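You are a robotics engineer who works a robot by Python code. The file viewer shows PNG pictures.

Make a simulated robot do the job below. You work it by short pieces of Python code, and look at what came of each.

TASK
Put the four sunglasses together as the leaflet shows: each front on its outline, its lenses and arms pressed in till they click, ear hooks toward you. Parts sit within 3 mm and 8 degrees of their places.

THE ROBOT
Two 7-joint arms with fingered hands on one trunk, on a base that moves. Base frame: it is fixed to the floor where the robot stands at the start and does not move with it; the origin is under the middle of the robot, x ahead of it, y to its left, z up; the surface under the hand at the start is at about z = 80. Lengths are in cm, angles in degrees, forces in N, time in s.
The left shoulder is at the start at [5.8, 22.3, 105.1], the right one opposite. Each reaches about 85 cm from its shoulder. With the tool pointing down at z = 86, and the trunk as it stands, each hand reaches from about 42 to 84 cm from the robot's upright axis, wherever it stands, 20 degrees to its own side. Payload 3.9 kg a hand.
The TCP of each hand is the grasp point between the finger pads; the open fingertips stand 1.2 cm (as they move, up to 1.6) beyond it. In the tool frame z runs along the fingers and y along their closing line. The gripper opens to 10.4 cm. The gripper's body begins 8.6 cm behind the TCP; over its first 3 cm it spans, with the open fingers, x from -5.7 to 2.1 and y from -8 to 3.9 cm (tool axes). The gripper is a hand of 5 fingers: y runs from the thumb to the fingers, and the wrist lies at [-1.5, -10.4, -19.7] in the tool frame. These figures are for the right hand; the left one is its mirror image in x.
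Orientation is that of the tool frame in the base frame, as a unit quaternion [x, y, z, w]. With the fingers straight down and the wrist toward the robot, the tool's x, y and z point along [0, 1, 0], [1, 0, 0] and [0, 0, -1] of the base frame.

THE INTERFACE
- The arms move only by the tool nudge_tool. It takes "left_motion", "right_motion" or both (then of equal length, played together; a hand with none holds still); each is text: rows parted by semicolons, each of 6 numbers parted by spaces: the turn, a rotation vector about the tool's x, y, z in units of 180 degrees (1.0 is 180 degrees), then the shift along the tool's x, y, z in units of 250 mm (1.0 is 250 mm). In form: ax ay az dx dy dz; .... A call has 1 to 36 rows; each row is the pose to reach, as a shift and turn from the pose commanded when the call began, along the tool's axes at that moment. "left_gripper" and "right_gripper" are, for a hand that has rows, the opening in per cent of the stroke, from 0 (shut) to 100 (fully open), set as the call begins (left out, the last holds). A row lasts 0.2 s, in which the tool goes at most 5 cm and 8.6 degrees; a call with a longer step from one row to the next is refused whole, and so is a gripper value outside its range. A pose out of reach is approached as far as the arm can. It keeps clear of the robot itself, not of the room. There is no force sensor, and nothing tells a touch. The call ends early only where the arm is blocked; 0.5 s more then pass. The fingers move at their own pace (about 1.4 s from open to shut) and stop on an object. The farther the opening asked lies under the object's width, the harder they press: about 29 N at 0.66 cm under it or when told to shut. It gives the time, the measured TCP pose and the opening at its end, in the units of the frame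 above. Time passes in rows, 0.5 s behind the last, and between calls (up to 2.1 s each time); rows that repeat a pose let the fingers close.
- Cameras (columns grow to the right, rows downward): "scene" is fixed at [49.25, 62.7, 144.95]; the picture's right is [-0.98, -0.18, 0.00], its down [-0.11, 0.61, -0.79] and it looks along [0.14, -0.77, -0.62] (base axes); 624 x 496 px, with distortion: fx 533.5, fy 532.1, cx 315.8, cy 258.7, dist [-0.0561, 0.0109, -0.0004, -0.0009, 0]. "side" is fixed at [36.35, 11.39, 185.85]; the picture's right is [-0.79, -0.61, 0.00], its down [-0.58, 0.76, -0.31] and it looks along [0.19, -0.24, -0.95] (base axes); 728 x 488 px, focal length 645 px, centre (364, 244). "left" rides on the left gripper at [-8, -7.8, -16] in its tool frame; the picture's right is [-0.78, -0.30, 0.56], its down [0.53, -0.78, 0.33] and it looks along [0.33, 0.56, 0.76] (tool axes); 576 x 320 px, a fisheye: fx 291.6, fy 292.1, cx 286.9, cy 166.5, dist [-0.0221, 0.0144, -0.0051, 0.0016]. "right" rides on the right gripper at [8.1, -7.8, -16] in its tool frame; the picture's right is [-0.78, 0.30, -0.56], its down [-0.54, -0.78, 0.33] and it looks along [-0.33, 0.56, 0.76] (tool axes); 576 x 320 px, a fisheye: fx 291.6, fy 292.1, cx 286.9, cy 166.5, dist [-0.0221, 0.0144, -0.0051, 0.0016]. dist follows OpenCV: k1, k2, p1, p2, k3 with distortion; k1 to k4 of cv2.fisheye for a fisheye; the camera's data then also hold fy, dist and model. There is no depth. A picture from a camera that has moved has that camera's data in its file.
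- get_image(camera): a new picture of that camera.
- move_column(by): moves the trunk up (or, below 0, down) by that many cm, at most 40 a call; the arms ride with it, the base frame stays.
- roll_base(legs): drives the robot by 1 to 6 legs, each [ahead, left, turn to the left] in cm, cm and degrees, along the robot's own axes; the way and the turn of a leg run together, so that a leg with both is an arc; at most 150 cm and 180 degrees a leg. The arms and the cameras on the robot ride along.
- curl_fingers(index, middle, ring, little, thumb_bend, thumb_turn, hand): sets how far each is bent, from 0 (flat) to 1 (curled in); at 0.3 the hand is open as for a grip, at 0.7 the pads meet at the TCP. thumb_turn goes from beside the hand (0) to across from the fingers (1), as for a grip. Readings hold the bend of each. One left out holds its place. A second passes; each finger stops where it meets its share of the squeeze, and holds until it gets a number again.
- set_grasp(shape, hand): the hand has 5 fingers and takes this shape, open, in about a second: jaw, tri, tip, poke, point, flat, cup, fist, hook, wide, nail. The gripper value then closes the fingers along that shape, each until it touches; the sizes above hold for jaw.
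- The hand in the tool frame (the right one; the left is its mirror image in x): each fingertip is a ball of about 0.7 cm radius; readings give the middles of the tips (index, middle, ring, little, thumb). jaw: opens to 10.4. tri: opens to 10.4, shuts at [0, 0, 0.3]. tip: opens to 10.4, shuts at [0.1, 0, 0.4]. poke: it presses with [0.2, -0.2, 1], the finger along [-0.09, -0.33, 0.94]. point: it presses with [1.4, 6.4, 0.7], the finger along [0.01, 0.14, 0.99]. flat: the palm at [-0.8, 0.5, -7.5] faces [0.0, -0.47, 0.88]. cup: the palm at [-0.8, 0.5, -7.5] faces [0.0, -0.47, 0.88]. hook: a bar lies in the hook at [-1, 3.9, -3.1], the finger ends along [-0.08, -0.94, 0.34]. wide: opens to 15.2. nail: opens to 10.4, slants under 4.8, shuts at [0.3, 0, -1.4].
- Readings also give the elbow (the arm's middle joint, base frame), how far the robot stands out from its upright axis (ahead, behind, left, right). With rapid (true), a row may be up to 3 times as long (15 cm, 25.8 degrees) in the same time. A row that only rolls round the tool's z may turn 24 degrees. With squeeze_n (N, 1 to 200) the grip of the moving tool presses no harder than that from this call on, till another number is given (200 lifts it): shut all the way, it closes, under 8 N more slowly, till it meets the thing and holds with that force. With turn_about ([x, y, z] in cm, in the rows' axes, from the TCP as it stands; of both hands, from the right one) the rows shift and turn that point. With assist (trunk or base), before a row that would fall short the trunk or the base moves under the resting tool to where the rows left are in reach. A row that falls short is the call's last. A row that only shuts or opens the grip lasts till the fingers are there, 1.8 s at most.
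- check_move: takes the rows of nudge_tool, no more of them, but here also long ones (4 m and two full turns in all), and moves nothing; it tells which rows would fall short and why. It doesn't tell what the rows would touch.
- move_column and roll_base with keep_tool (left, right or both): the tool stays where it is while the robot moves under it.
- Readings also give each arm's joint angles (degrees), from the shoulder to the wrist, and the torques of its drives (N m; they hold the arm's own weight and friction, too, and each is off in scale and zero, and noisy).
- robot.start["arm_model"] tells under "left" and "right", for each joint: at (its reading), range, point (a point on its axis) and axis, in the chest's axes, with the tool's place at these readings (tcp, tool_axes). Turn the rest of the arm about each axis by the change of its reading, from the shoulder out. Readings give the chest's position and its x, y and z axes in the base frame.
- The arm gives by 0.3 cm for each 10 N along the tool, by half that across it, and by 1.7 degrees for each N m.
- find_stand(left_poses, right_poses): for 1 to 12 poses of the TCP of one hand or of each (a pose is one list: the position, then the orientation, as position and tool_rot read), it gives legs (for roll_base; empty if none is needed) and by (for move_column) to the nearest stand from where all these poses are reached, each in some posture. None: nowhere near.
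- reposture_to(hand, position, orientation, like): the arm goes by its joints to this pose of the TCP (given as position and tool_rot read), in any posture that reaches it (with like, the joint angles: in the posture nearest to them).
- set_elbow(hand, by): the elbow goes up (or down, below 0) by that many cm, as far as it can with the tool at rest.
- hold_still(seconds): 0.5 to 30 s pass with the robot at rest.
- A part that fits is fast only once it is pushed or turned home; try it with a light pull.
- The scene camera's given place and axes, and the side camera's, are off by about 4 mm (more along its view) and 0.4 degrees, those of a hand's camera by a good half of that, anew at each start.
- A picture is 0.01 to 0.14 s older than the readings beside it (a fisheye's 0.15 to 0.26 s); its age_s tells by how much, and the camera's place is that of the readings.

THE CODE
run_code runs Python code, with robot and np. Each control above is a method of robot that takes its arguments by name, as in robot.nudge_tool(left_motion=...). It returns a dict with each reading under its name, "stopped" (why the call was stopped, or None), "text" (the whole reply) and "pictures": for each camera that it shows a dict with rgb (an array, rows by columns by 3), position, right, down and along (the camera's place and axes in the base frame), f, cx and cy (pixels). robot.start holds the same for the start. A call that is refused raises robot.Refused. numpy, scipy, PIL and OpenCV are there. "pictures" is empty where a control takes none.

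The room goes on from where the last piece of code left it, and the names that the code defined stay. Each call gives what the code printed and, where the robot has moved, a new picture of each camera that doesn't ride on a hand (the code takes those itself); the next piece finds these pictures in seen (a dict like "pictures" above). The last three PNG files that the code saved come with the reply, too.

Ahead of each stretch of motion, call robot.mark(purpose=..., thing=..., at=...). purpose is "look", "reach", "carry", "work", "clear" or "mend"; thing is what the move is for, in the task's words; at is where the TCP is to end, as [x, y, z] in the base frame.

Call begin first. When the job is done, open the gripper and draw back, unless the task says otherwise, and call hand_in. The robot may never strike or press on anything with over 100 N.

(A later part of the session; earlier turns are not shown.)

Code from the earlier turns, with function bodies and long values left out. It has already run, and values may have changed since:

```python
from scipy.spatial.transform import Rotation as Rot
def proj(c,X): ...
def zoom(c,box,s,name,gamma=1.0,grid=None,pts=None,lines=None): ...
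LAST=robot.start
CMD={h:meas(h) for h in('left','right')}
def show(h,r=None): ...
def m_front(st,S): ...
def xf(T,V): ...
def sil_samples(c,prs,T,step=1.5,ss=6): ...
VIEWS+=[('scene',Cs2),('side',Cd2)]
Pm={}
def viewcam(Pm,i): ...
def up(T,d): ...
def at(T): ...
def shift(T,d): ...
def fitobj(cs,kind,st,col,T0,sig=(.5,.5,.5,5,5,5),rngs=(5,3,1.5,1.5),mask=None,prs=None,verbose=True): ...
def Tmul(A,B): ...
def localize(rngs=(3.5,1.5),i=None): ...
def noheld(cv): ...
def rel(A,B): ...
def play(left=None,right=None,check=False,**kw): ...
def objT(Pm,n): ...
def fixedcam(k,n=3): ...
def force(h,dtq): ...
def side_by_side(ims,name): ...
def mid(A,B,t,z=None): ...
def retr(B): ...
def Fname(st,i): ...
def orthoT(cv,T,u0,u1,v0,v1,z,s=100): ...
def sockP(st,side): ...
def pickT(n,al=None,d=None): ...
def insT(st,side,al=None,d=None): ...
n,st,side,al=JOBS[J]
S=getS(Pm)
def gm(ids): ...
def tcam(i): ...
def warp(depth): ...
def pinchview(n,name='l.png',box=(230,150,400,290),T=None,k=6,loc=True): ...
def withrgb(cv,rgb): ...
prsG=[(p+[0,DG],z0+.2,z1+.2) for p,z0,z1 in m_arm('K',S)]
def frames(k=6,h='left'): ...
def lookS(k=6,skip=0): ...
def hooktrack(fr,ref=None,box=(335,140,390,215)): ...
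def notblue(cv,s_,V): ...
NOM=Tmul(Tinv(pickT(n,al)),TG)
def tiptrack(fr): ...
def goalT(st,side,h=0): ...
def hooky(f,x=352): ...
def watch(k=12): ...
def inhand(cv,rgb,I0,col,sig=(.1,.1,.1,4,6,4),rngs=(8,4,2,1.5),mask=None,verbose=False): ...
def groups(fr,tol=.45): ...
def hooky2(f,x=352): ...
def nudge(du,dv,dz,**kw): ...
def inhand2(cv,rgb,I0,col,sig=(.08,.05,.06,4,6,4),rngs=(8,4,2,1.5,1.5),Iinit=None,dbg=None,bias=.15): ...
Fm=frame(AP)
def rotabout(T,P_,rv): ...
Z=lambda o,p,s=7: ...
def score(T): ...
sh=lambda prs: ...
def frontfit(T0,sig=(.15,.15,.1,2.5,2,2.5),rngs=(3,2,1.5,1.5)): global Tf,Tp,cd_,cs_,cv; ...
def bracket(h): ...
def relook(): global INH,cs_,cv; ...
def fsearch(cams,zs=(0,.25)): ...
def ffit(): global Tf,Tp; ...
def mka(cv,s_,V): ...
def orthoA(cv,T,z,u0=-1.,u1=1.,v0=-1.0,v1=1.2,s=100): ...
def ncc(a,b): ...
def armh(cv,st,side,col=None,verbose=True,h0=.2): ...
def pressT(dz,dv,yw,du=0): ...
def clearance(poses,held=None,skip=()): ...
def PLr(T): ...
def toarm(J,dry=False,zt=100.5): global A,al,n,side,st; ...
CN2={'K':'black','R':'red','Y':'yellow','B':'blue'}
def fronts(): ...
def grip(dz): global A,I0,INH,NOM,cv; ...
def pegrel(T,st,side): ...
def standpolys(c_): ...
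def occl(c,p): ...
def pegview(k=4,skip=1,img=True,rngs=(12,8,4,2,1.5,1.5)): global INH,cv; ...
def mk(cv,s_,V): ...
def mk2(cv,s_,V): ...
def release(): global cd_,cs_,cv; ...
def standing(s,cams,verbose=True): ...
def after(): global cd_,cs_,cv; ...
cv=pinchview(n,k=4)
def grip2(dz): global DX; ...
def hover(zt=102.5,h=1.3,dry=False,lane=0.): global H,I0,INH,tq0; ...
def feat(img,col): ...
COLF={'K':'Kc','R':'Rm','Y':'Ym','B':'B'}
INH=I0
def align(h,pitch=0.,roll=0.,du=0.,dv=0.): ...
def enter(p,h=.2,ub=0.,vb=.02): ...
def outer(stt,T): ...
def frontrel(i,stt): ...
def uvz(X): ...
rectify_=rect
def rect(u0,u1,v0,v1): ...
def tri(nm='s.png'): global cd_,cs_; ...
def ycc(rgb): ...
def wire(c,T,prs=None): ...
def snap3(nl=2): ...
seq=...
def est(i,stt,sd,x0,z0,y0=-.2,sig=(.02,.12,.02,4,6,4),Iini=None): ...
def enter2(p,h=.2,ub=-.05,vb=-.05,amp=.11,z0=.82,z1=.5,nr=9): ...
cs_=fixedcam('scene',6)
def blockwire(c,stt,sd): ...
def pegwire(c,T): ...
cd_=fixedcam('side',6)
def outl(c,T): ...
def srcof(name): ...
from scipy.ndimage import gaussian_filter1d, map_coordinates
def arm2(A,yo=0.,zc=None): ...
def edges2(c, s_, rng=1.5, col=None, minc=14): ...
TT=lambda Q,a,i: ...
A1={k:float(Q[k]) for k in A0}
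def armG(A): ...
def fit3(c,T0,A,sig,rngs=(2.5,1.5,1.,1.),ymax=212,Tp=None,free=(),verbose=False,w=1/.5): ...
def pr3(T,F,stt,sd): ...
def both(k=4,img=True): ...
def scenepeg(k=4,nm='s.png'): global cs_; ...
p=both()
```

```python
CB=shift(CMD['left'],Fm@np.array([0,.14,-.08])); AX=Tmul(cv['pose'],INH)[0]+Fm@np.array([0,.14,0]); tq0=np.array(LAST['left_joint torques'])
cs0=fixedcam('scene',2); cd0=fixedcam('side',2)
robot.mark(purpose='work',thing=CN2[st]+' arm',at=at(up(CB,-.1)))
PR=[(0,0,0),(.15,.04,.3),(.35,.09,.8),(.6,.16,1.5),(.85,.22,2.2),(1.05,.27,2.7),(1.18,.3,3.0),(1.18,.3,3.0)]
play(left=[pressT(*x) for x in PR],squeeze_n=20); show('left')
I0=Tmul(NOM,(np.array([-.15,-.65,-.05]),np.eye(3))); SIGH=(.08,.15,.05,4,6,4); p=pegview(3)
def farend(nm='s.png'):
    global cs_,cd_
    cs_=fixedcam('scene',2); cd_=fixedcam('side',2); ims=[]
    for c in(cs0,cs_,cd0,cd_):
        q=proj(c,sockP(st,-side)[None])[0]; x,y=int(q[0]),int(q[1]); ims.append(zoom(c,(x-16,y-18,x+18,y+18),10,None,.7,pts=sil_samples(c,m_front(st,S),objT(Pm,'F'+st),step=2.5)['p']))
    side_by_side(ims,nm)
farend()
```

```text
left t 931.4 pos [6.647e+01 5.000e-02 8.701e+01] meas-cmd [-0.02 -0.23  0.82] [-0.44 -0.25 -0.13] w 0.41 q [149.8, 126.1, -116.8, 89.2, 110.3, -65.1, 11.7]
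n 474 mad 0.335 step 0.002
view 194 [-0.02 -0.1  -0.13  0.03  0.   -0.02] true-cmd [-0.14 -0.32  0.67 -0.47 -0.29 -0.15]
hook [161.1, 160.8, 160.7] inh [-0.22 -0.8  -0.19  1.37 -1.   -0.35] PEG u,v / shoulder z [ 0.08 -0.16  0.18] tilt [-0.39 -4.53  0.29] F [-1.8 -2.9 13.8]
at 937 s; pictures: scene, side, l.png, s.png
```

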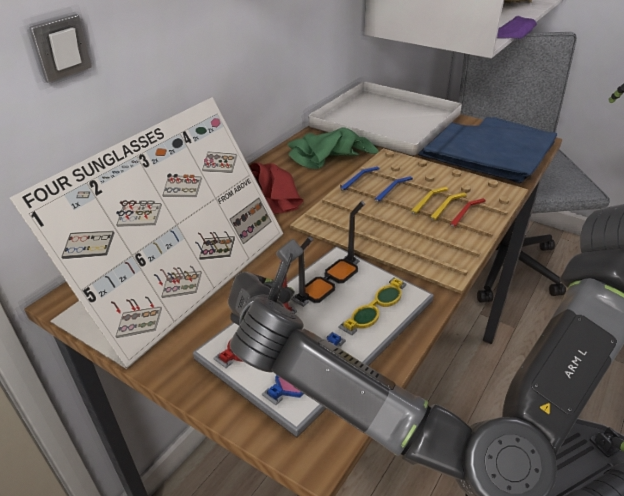

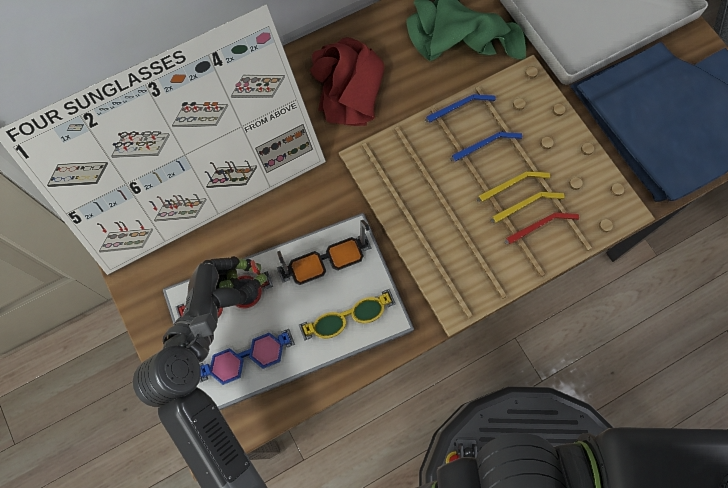

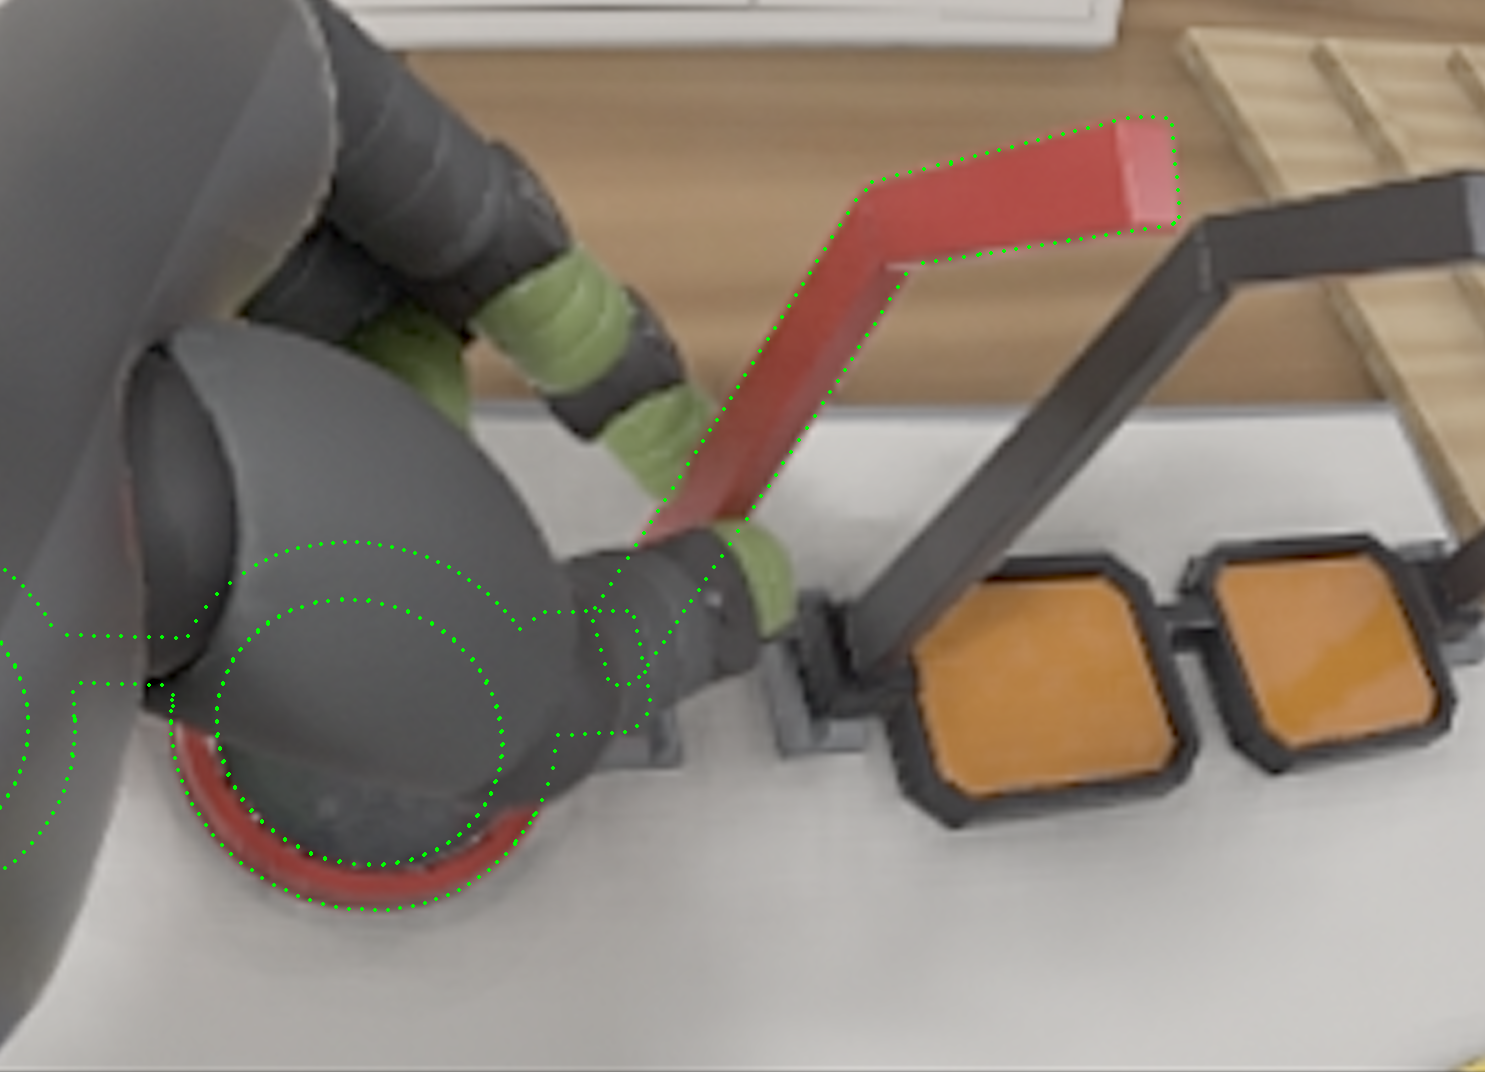

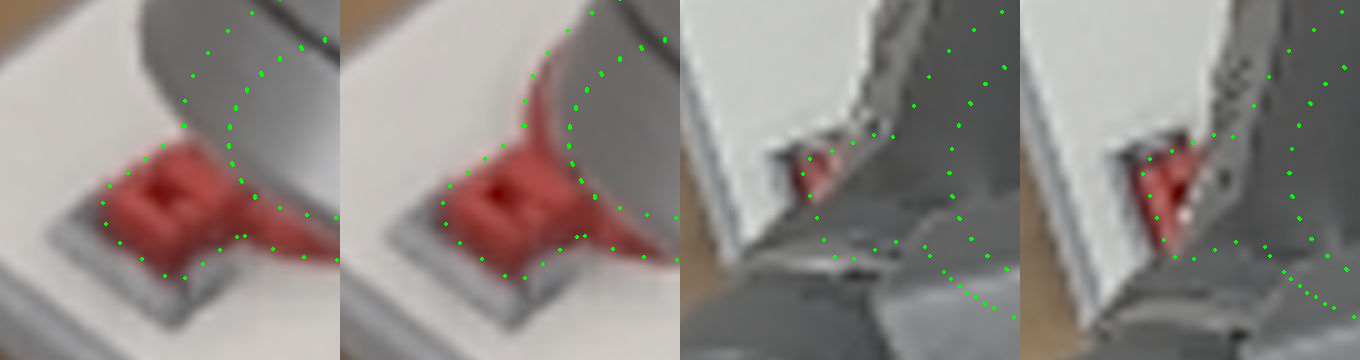

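```python
def frontlift(cams,verbose=True):
    F=objT(Pm,'F'+st); PVv=np.array([.6,-side*7.3,0]); prs=[(p_-PVv[:2],z0,z1) for p_,z0,z1 in m_front(st,S)]; TP=(xf(F,PVv),F[1])
    def m(c_,s_,V):
        X=V[s_['a']]+PVv; ins=np.sum(s_['n']*(s_['p']-proj(c_,xf(F,np.c_[0*X[:,0],np.sign(X[:,1])*S['dl'],X[:,2]]))),1)<0
        return (ins&(abs(X[:,1])<5.8))|((abs(X[:,1])>5.9)&(X[:,2]<.1))
    T=fitobj(cams,'front',st,st,TP,sig=(.08,.08,.03,2,.5,.5),rngs=(3,2,1.5,1.5),prs=prs,mask=m,verbose=False)
    e=F[1].T@(xf(T,np.array([0,side*14.,0]))-xf(TP,np.array([0,side*14.,0]))); print('near end moved',np.round(e,2),'far end',rel(T,TP)); return e
def look3():
    global cv,cs_,cd_
    c,fr=lookS(3,1); c['held']=[(prsG,INH)]; c['discs']=standpolys(c); c['skip']=['F'+st]; cv=localize(); cs_=fixedcam('scene',2); cd_=fixedcam('side',2); return [cs_,cd_,cv]
ref=[cs_,cd_,cv]; frontlift(ref)
F=objT(Pm,'F'+st); FAR=xf(F,np.array([.6,-side*7.3,0])); UL=pressT(.1,0.03,.2); PU=rotabout(UL,FAR,Fm@np.array([side*1.45,0,0])); print(np.round((PU[0]-UL[0])@Fm,2))
play(left=[pressT(*x) for x in PR[-3:1:-1]]+[UL,mid(UL,PU,.55),PU,PU],squeeze_n=12); show('left')
now=look3(); frontlift(now)
I=inhand2(cv,cv['rgb'],(Tmul(NOM,(np.array([-.18,-.6,-.08]),np.eye(3)))[0],INH[1]),COLF[st],sig=SIGH,rngs=(12,8,4,2,1.5)); T=Tmul(cv['pose'],I); print(rel(I,NOM),pegrel(T,st,side),rel(T,goalT(st,side))[3:],force('left',np.array(LAST['left_joint torques'])-tq0))
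side_by_side([zoom(c,(185,205,300,305),6,None,.6,pts=sil_samples(c,m_front(st,S),F,step=2.5)['p']) for c in(ref[2],now[2])],'l.png')
```

```text
near end moved [-0.03  0.04  0.26] far end [-0.06  0.04 -0.02 -1.14 -0.16  0.12]
[0.   0.14 0.34]
left t 941.2 pos [6.645e+01 3.000e-02 8.758e+01] meas-cmd [ 0.01 -0.12 -0.04] [0.19 0.16 0.22] w 0.46 q [150.3, 124.5, -116.7, 87.1, 112.8, -67.7, 10.3]
n 456 mad 0.455 step 0.002
view 195 [-0.02 -0.01 -0.02  0.06 -0.   -0.02] true-cmd [ 0.   -0.15 -0.12  0.18  0.03  0.16]
near end moved [-0.07  0.04  0.21] far end [ 0.02  0.03  0.01 -0.82 -0.27 -0.33]
[-0.17 -0.43 -0.05  1.46 -2.09 -0.94] [ 0.16 -0.    0.45] [-1.3  -3.15  0.33] [-1.3  1.2 -1.5]
at 946 s; pictures: scene, side, l.png
```

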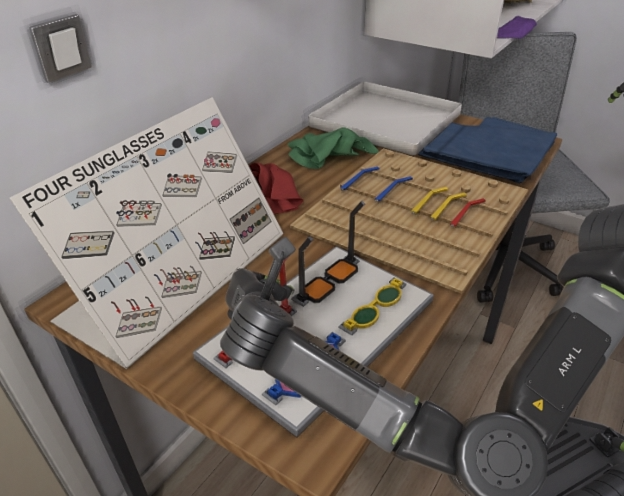

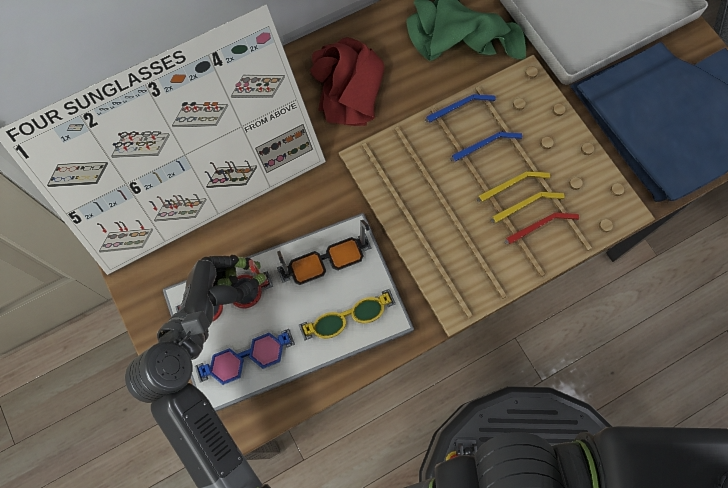

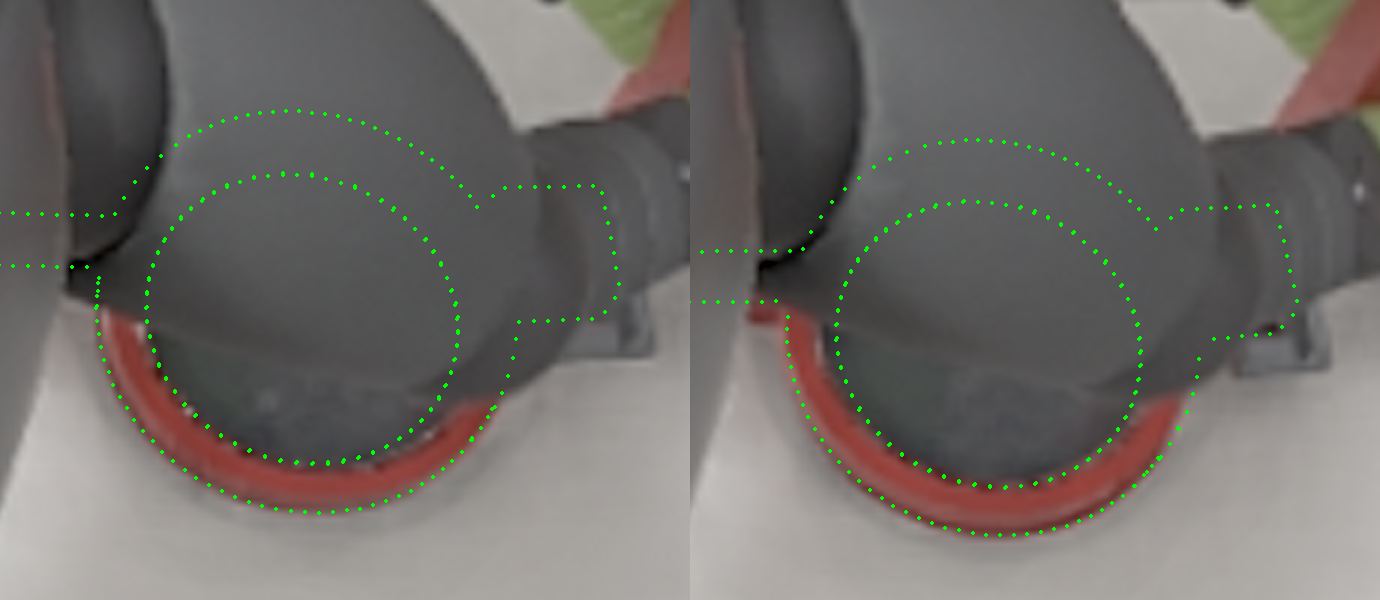

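```python
cs_=fixedcam('scene',4); old=dict(seq[0][2]) if isinstance(seq[0],tuple) and isinstance(seq[0][2],dict) else None
print(old is None, [ (i,VIEWS[i][0]) for i in range(165,175) if VIEWS[i][0]!='left'])
refs=[viewcam(Pm,i) for i in range(165,175) if VIEWS[i][0]=='scene']
q=proj(cs_,sockP(st,side)[None])[0]; x,y=int(q[0]),int(q[1]); box=(x-10,y-14,x+12,y+16)
ims=[]
for c in (refs[-1],cs_):
    ims+=[zoom(c,box,16,None,.7,lines=blockwire(c,st,side)),zoom(np.dstack([np.clip((ycc(c['rgb'])[0]-15)*2.0,0,255)]*3),box,16,None,1)]
side_by_side(ims,'s.png')
```

```text
True [(170, 'scene'), (171, 'side')]
at 950 s; pictures: s.png
```

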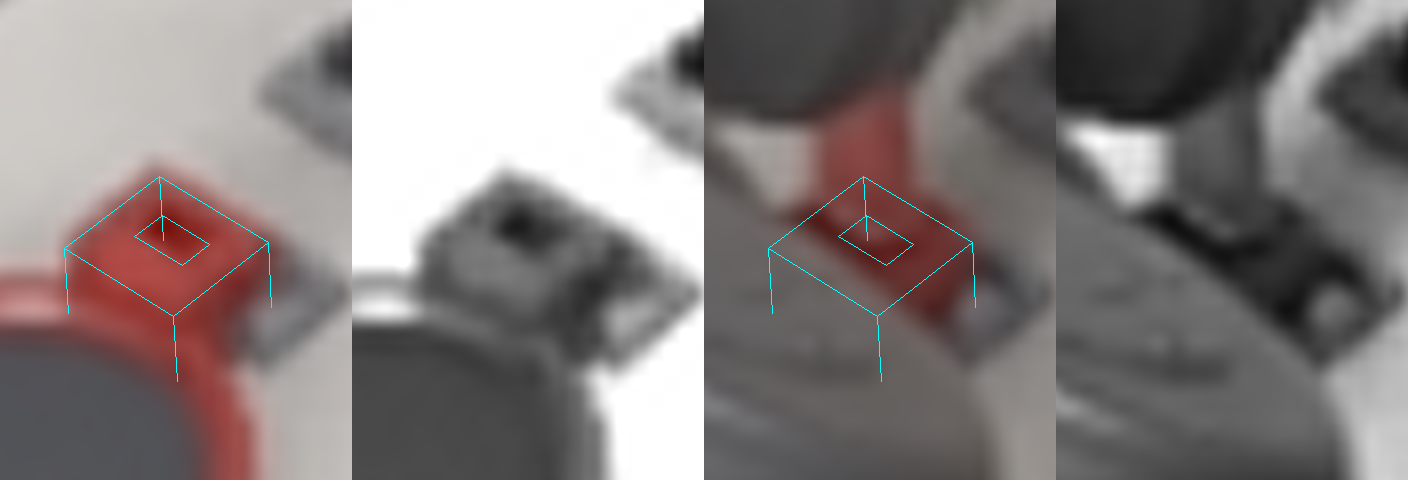

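```python
csP=cs_; cdP=fixedcam('side',3); cvP=cv
RS=pressT(.12,0.0,.2)
play(left=[mid(PU,RS,.55),RS,RS]); show('left')
rest=look3(); cs_=fixedcam('scene',4); frontlift(rest)
def blockshift(c0,c1,stt,sd,half=(7,6),off=(2,2)):
    q=proj(c0,sockP(stt,sd)[None])[0]; x,y=int(round(q[0]))+off[0],int(round(q[1]))+off[1]
    a,b=[feat(c['rgb'],COLF[stt]).astype(np.float32) for c in(c0,c1)]; best=[]
    X,Y=np.meshgrid(np.arange(x-half[0],x+half[0]+1),np.arange(y-half[1],y+half[1]+1)); A_=a[Y,X].ravel()
    for dx in np.arange(-2,2.01,.1):
        for dy in np.arange(-2.5,2.51,.1): best.append((-np.corrcoef(A_,map_coordinates(b,[Y+dy,X+dx],order=1).ravel())[0,1],dx,dy))
    return np.round(min(best),2)
print('block in the pull, px from rest',blockshift(cs_,csP,st,side,half=(3,5),off=(6,1)))
q=proj(cs_,sockP(st,side)[None])[0]; x,y=int(q[0]),int(q[1]); box=(x-10,y-14,x+12,y+16); ims=[]
for c in (csP,cs_):
    ims+=[zoom(c,box,16,None,.7,lines=blockwire(c,st,side)),zoom(np.dstack([np.clip((ycc(c['rgb'])[0]-15)*2.0,0,255)]*3),box,16,None,1)]
side_by_side(ims,'s.png')
I=inhand2(cv,cv['rgb'],(Tmul(NOM,(np.array([-.18,-.55,-.08]),np.eye(3)))[0],INH[1]),COLF[st],sig=SIGH,rngs=(12,8,4,2,1.5)); T=Tmul(cv['pose'],I); print(rel(I,NOM),pegrel(T,st,side),rel(T,goalT(st,side))[3:],force('left',np.array(LAST['left_joint torques'])-tq0), np.round((cvP['pose'][0]-cv['pose'][0])@Fm,2))
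```

```text
left t 954.5 pos [66.32 -0.1  87.24] meas-cmd [-0.04 -0.1  -0.01] [-0.04 -0.16  0.05] w 0.21 q [149.8, 124.5, -116.7, 88.0, 111.8, -67.1, 10.3]
n 468 mad 0.394 step 0.002
view 196 [ 0.04 -0.03 -0.01  0.05  0.01 -0.01] true-cmd [ 0.   -0.16  0.   -0.02 -0.12  0.1 ]
near end moved [-0.04  0.04  0.2 ] far end [-0.    0.04 -0.   -0.83 -0.35 -0.16]
block in the pull, px from rest [-0.93 -0.2   0.8 ]
[-0.22 -0.54 -0.11  0.56 -2.47 -1.27] [ 0.17 -0.21  0.31] [-0.84 -3.47 -0.25] [ 0.3  0.9 -1.1] [-0.01  0.18  0.24]
at 962 s; pictures: scene, side, s.png
```

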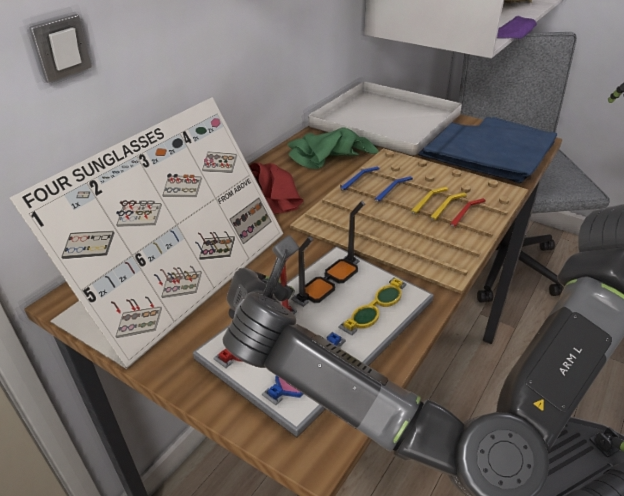

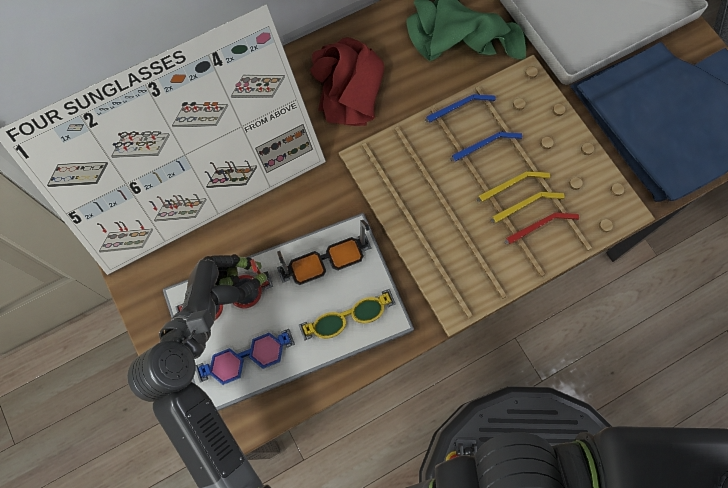

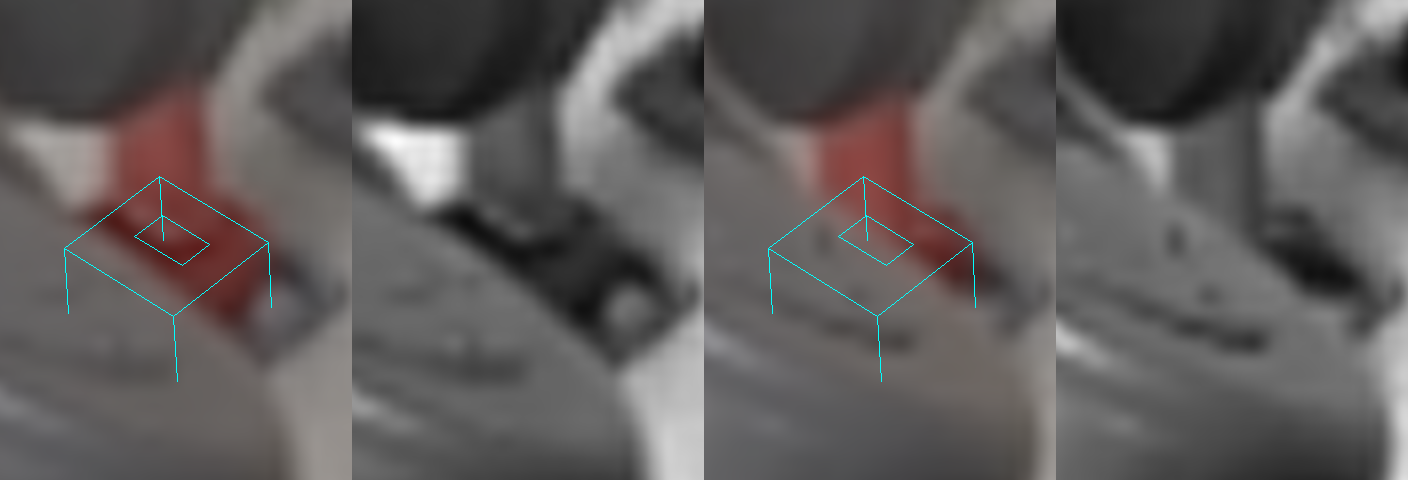

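```python
F=objT(Pm,'F'+st)
def edgeprof(c,P0,P1,col,ds=np.arange(-3,3.01,.5)):
    X=np.linspace(P0,P1,8); q=proj(c,X); t=q[-1]-q[0]; t/=np.linalg.norm(t); nr=np.array([t[1],-t[0]]); nr*=np.sign(-nr[1])
    G=ycc(c['rgb'])[0] if col=='Y_' else feat(c['rgb'],col); Q_=q[:,None]+ds[None,:,None]*nr
    return np.round(map_coordinates(G,[Q_[...,1],Q_[...,0]],order=1).mean(0))
P0,P1=xf(F,np.array([[.3,-7.35,.94],[-.05,-7.35,.94]]))
for nm,c in(('pull',csP),('rest',cs_),('before',refs[-1])): print(nm,edgeprof(c,P0,P1,'Y_'),edgeprof(c,P0,P1,'Rm'))
cd_=fixedcam('side',3)
for nm,cams in(('pull side',[cdP]),('rest side',[cd_]),('pull left',[cvP]),('rest left',[cv])):
    T_=fitobj(cams,'front',st,st,F,sig=(.2,.2,.001,.001,.001,.001),rngs=(3,1.5,1.5),mask=lambda c_,s_,V:outer(st,F)(c_,s_,V)|(V[s_['a'],1]>0),verbose=False); print(nm,np.round((T_[0]-F[0])@F[1],3))
```

```text
pull [37. 37. 37. 38. 39. 41. 44. 48. 56. 64. 68. 70. 71.] [44. 45. 45. 45. 44. 41. 37. 31. 24. 17. 10.  6.  3.]
rest [57. 44. 36. 35. 39. 43. 45. 47. 55. 64. 69. 70. 71.] [24. 31. 36. 40. 40. 38. 33. 25. 18. 11.  6.  3.  2.]
before [ 57.  60.  62.  64.  67.  72.  81.  97. 119. 137. 143. 144. 144.] [80. 82. 83. 83. 79. 71. 59. 45. 31. 19. 10.  5.  2.]
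pull side [0.054 0.026 0.   ]
rest side [0.059 0.041 0.   ]
pull left [-0.023  0.041  0.   ]
rest left [-0.012  0.032 -0.   ]
at 965 s; pictures: none, as the robot has not moved
```

```python
robot.mark(purpose='work',thing=CN2[st]+' arm',at=at(up(CB,-.2)))
PR=[(.12,0,.2),(.35,.08,.6),(.65,.17,1.2),(.95,.25,1.8),(1.25,.32,2.4),(1.55,.38,3.0),(1.8,.43,3.5),(1.95,.46,3.8),(1.95,.46,3.8)]
play(left=[pressT(*x) for x in PR],squeeze_n=29); show('left')
I0=Tmul(NOM,(np.array([-.15,-.9,-.12]),np.eye(3))); SIGH=(.08,.2,.06,4,6,4); p=pegview(3); farend()
```

```text
left t 967.1 pos [6.624e+01 4.000e-02 8.676e+01] meas-cmd [-0.32 -0.39  1.34] [-0.85 -0.65 -0.41] w 0.34 q [149.1, 126.4, -117.0, 89.3, 110.9, -63.7, 11.2]
n 470 mad 0.369 step 0.002
view 197 [ 0.08 -0.04 -0.1   0.03  0.01  0.02] true-cmd [-0.14 -0.39  1.2  -0.81 -0.56 -0.35]
hook [156.8, 156.8, 156.8] inh [-0.17 -1.02 -0.32  1.65 -1.15  0.21] PEG u,v / shoulder z [ 0.15 -0.17  0.17] tilt [-0.32 -5.28  0.47] F [-2.  -3.6 21.4]
at 973 s; pictures: scene, side, l.png, s.png
```

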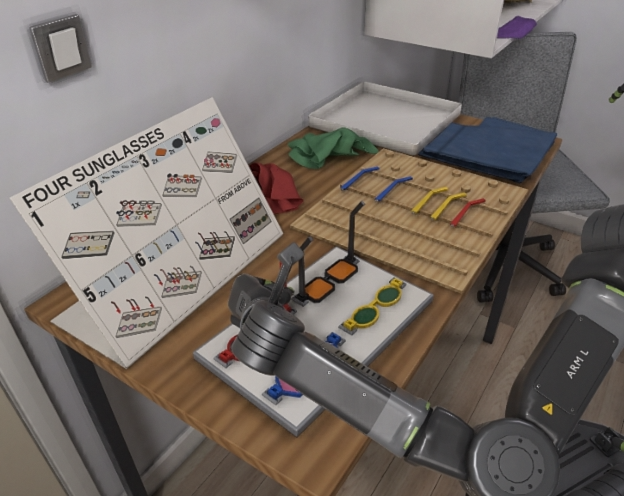

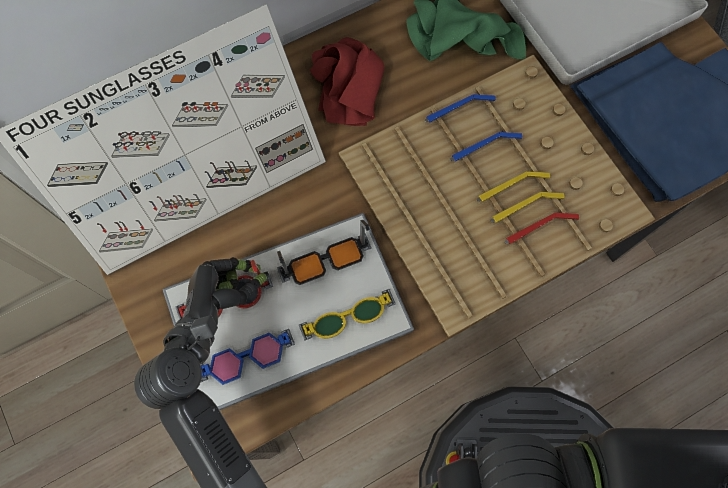

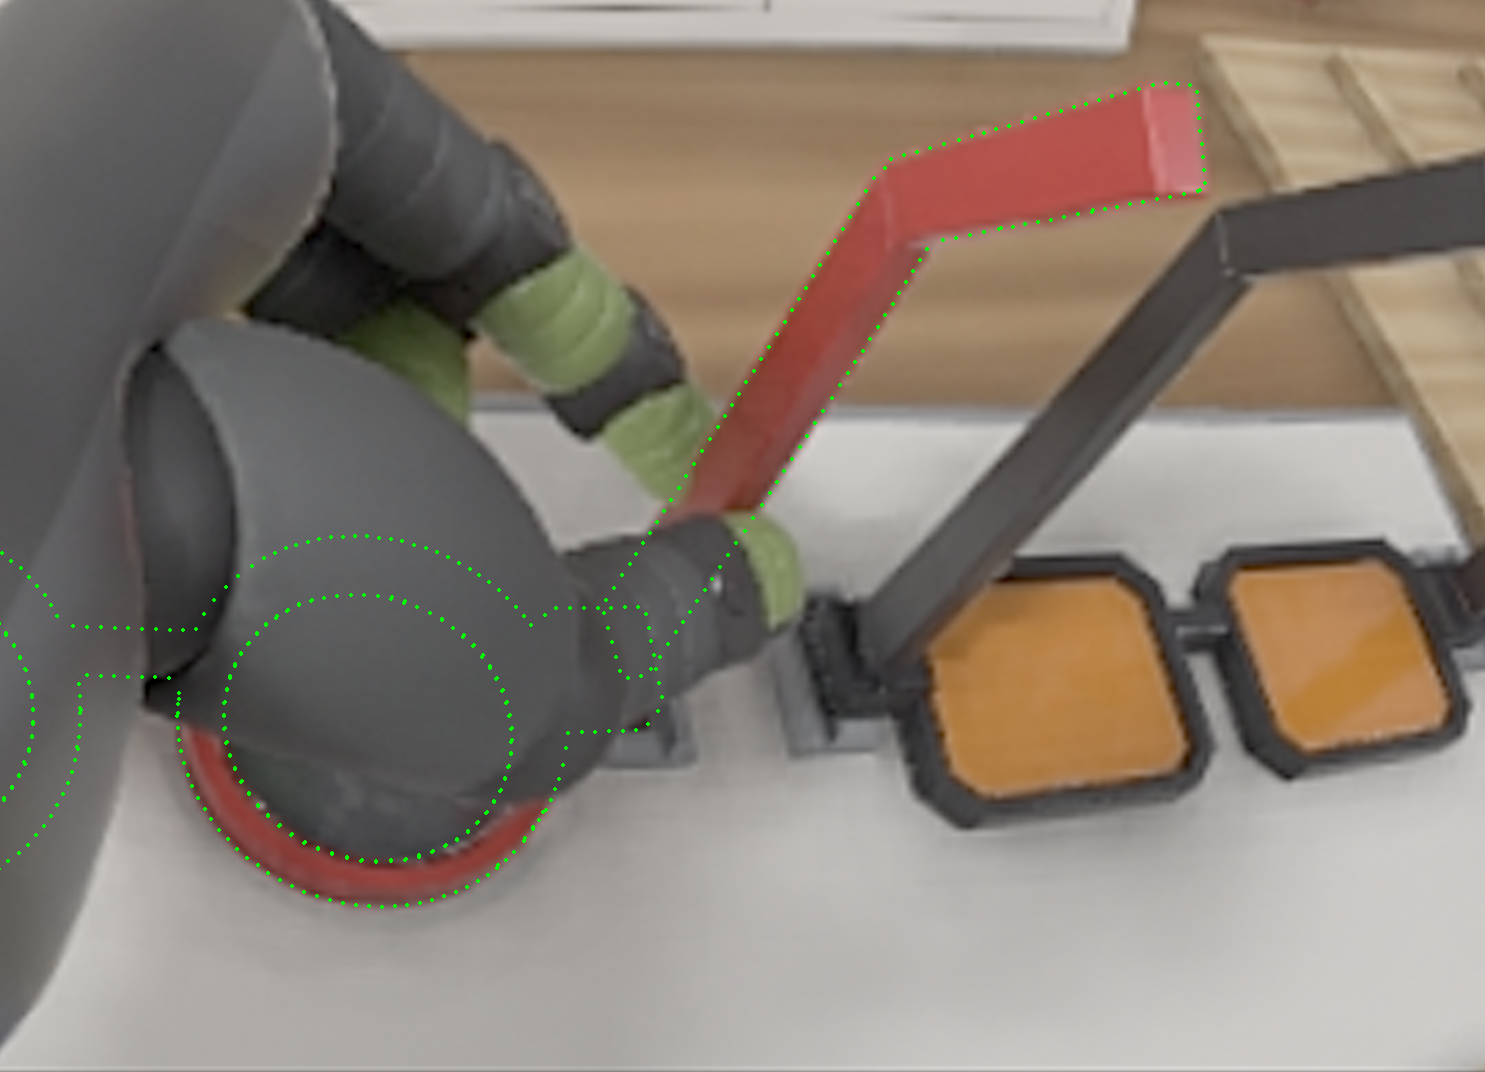

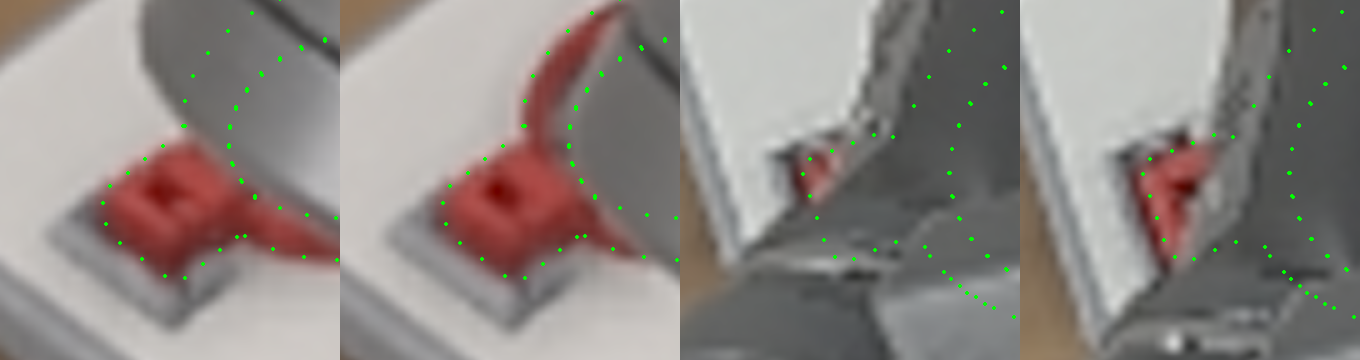

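```python
UL=pressT(.25,.08,-.5); PU=rotabout(UL,FAR,Fm@np.array([side*1.9,0,0]))
play(left=[pressT(*x) for x in PR[-3:2:-1]]+[pressT(.6,.17,.7),pressT(.35,.1,-.1),UL],squeeze_n=12); show('left')
r0=look3(); r0[0]=fixedcam('scene',3)
def armnow():
    I=inhand2(cv,cv['rgb'],(Tmul(NOM,(np.array([-.18,-.7,-.12]),np.eye(3)))[0],INH[1]),COLF[st],sig=SIGH,rngs=(12,8,4,2,1.5)); T=Tmul(cv['pose'],I); print(round(hooky2(cv),1),rel(I,NOM),pegrel(T,st,side),rel(T,goalT(st,side))[3:],force('left',np.array(LAST['left_joint torques'])-tq0)); return T
armnow()
play(left=[mid(UL,PU,.4),mid(UL,PU,.8),PU]); show('left')
r1=look3(); r1[0]=fixedcam('scene',3); armnow()
for nm,r_ in(('rest',r0),('pull',r1)):
    print(nm,edgeprof(r_[0],P0,P1,'Y_'))
    for c in r_[1:]: T_=fitobj([c],'front',st,st,F,sig=(.2,.2,.001,.001,.001,.001),rngs=(3,1.5,1.5),mask=lambda c_,s_,V:outer(st,F)(c_,s_,V)|(V[s_['a'],1]>0),verbose=False); print('  ',c['name'],np.round((T_[0]-F[0])@F[1],3))
ims=[]
for c in (r0[0],r1[0]):
    ims+=[zoom(c,box,16,None,.7,lines=blockwire(c,st,side)),zoom(np.dstack([np.clip((ycc(c['rgb'])[0]-15)*2.0,0,255)]*3),box,16,None,1)]
side_by_side(ims,'s.png')
```

```text
left t 977.2 pos [6.630e+01 6.000e-02 8.697e+01] meas-cmd [-0.1  -0.01 -0.15] [-0.05 -0.04  0.24] w 0.41 q [149.4, 124.3, -117.0, 87.3, 112.9, -67.0, 8.8]
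n 467 mad 0.376 step 0.003
view 198 [-0.02 -0.05 -0.04  0.08 -0.03 -0.03] true-cmd [-0.06 -0.05 -0.2   0.01 -0.13  0.23]
161.1 [-0.16 -0.83 -0.17  1.28 -3.21 -1.06] [ 0.12 -0.06  0.26] [-0.09 -3.64 -0.03] [0.7 0.3 0.5]
left t 985.4 pos [66.54  0.2  87.38] meas-cmd [ 0.05 -0.03 -0.19] [0.14 0.15 0.02] w 0.51 q [149.9, 124.0, -117.0, 85.8, 114.6, -68.2, 8.6]
n 471 mad 0.38 step 0.002
view 199 [-0.08 -0.    0.    0.04  0.   -0.05] true-cmd [-0.06 -0.02 -0.19  0.23  0.05 -0.06]
157.2 [-0.12 -0.8  -0.23  0.43 -4.14  0.19] [ 0.01 -0.12  0.71] [-2.72 -4.26  1.57] [ 0.1  0.6 -1. ]
rest [30. 32. 33. 35. 38. 41. 43. 45. 53. 61. 65. 66. 67.]
   side [0.041 0.055 0.   ]
   left [-0.016  0.058  0.   ]
pull [42. 41. 40. 39. 39. 40. 42. 44. 49. 56. 63. 67. 69.]
   side [-0.003  0.043 -0.   ]
   left [ 0.006  0.091 -0.   ]
at 992 s; pictures: scene, side, s.png
```

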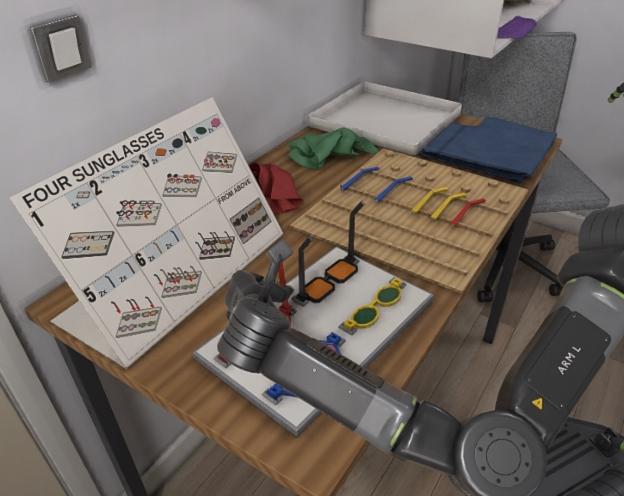

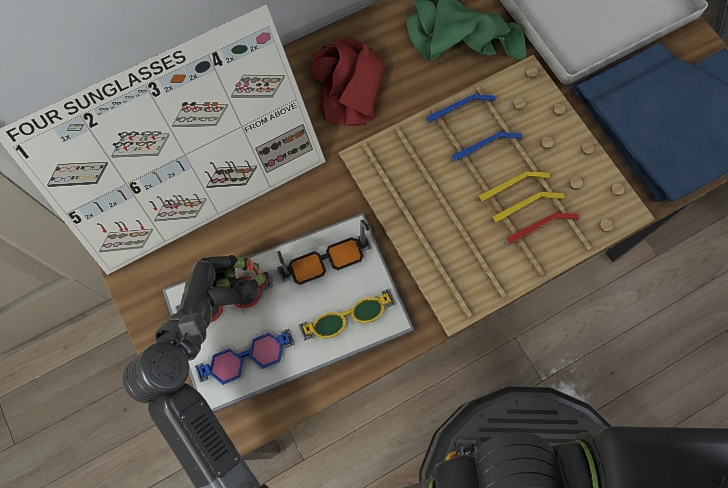

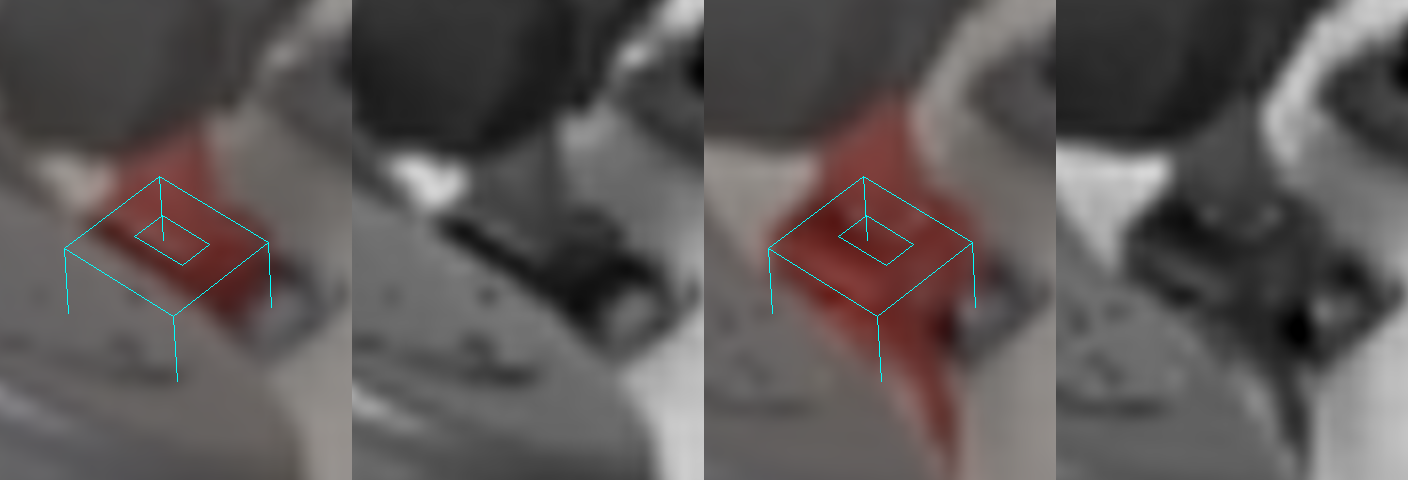

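```python
cs_=fixedcam('scene',8); T=armnow()
box2=(x-11,y-13,x+12,y+15)
g=lambda c,lo,k:np.dstack([np.clip((ycc(c['rgb'])[0]-lo)*k,0,255)]*3)
side_by_side([zoom(g(refs[-1],30,2),box2,21,None,1,grid=2),zoom(g(r0[0],15,3.6),box2,21,None,1,grid=2),zoom(g(cs_,15,3.6),box2,21,None,1,grid=2)],'s.png')
side_by_side([rectify_(c,(F[0],F[1]@Rot.from_euler('z',-90,degrees=True).as_matrix()),(-1,8.5),(-4,1.5),0,s=75) for c in(r0[2],r1[2])],'l.png')
side_by_side([rectify_(c,(F[0],F[1]@Rot.from_euler('z',-90,degrees=True).as_matrix()),(-1,8.5),(-4,3.5),0,s=75) for c in(r0[1],r1[1])],'d.png')
```

```text
157.2 [-0.12 -0.8  -0.23  0.43 -4.14  0.19] [ 0.01 -0.12  0.71] [-2.72 -4.26  1.57] [ 0.1  0.6 -1. ]
at 998 s; pictures: s.png, l.png, d.png
```

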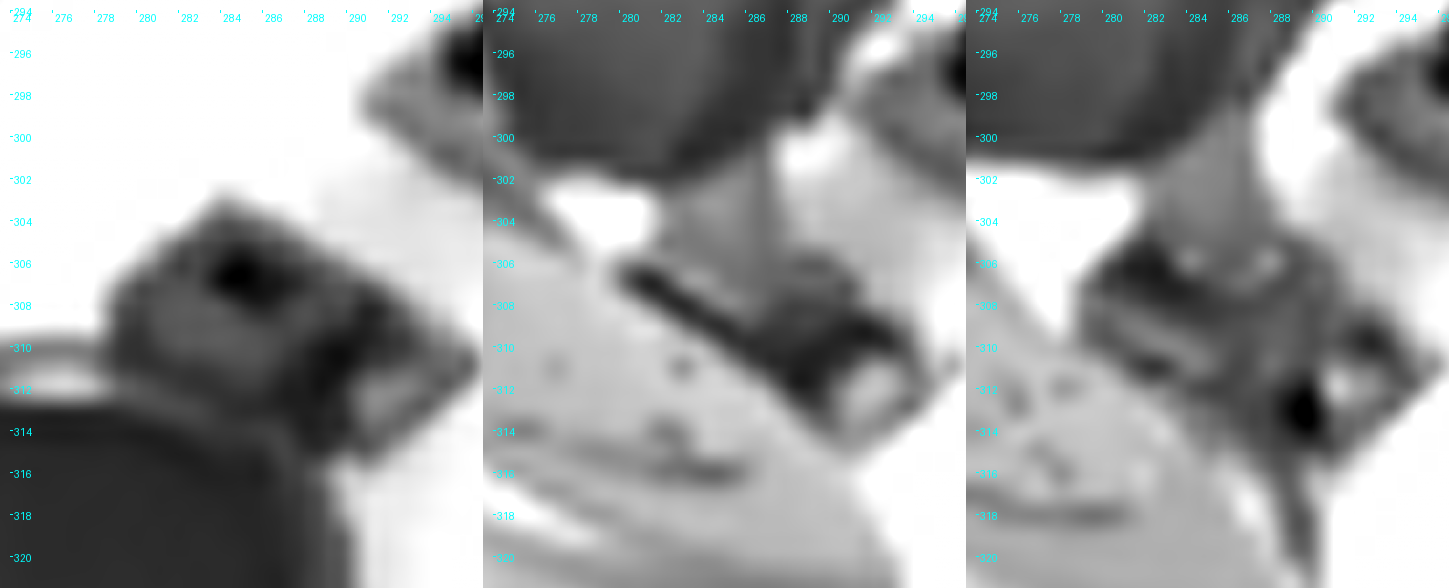

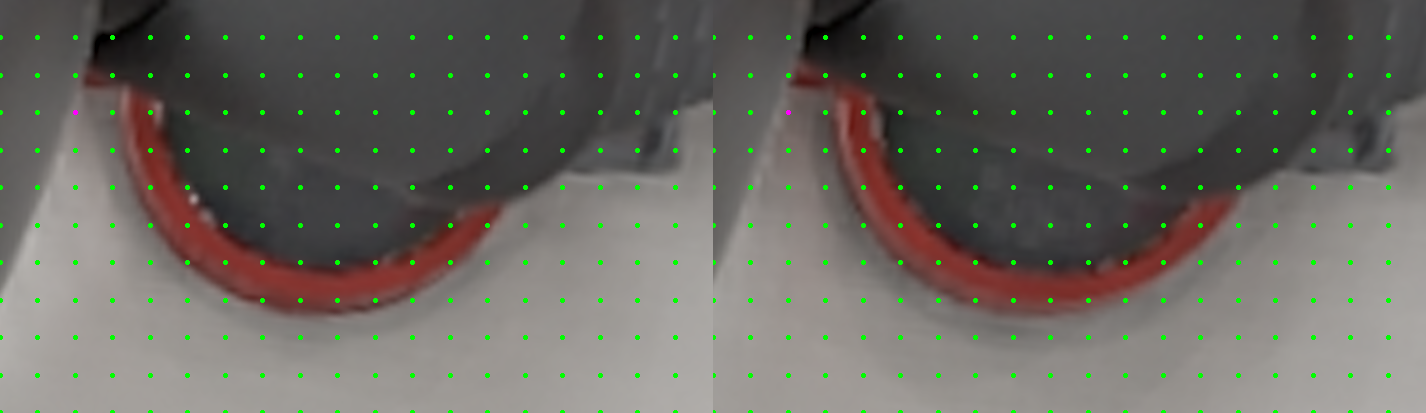

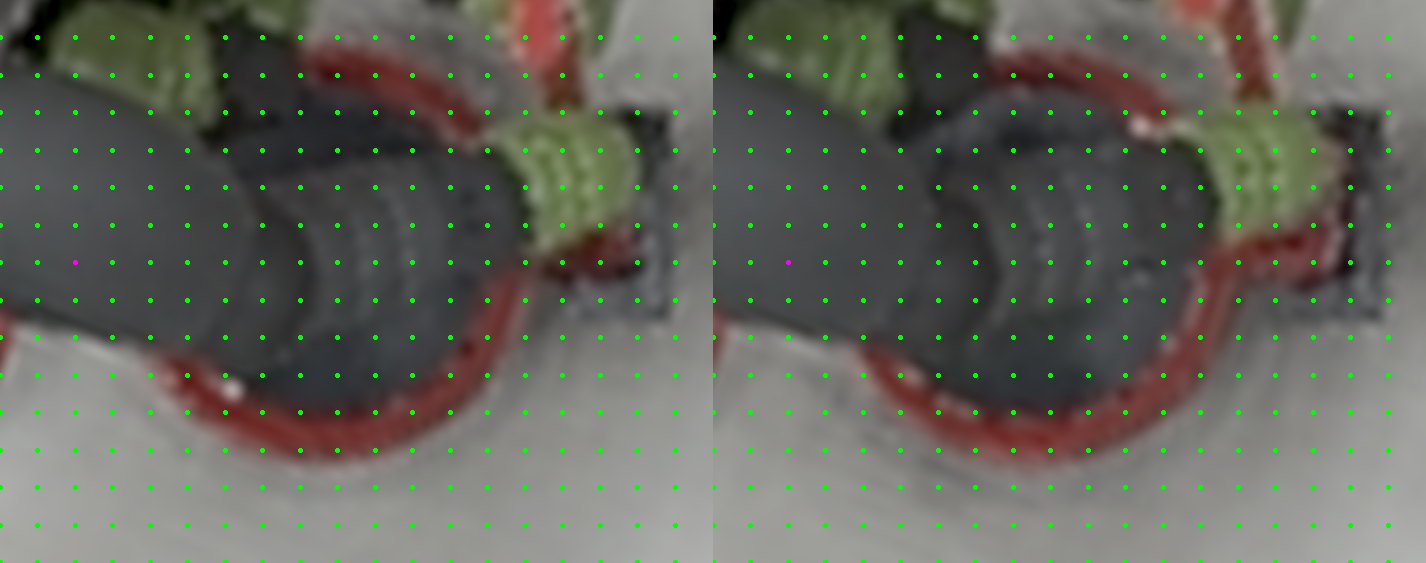

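```python
play(left=[mid(PU,UL,.4),mid(PU,UL,.8),pressT(.33,.06,-.5)])
release(); after(); print('elbow',LAST['left_elbow'])
```

```text
left t 1004.8 pos [68.52  3.47 92.03] meas-cmd [ 0.1  -0.03 -0.01] [-0.1   0.12 -0.21] w 2.31 q [148.8, 119.1, -109.3, 78.9, 114.5, -75.8, 8.5]
n 623 mad 0.335 step 0.002
view 200 [-0.04 -0.06  0.03  0.06 -0.    0.01] true-cmd [-0.02 -0.05  0.01 -0.03  0.06 -0.11]
fronts {'R': [-0.01, 0.03, 0.23], 'K': [-0.03, 0.01, -0.35], 'B': [-0.13, 0.06, 0.1], 'Y': [-0.08, 0.12, 0.06]}
('R', -1) gap 0.18 shift [ 0.04 -0.06] tilt [ 0.32 -0.93  0.2 ]
('R', -1) gap 0.11 shift [ 0.03 -0.05] tilt [0.68 0.6  0.58]
elbow [37.95, 27.67, 93.46]
at 1012 s; pictures: scene, side, l.png
```

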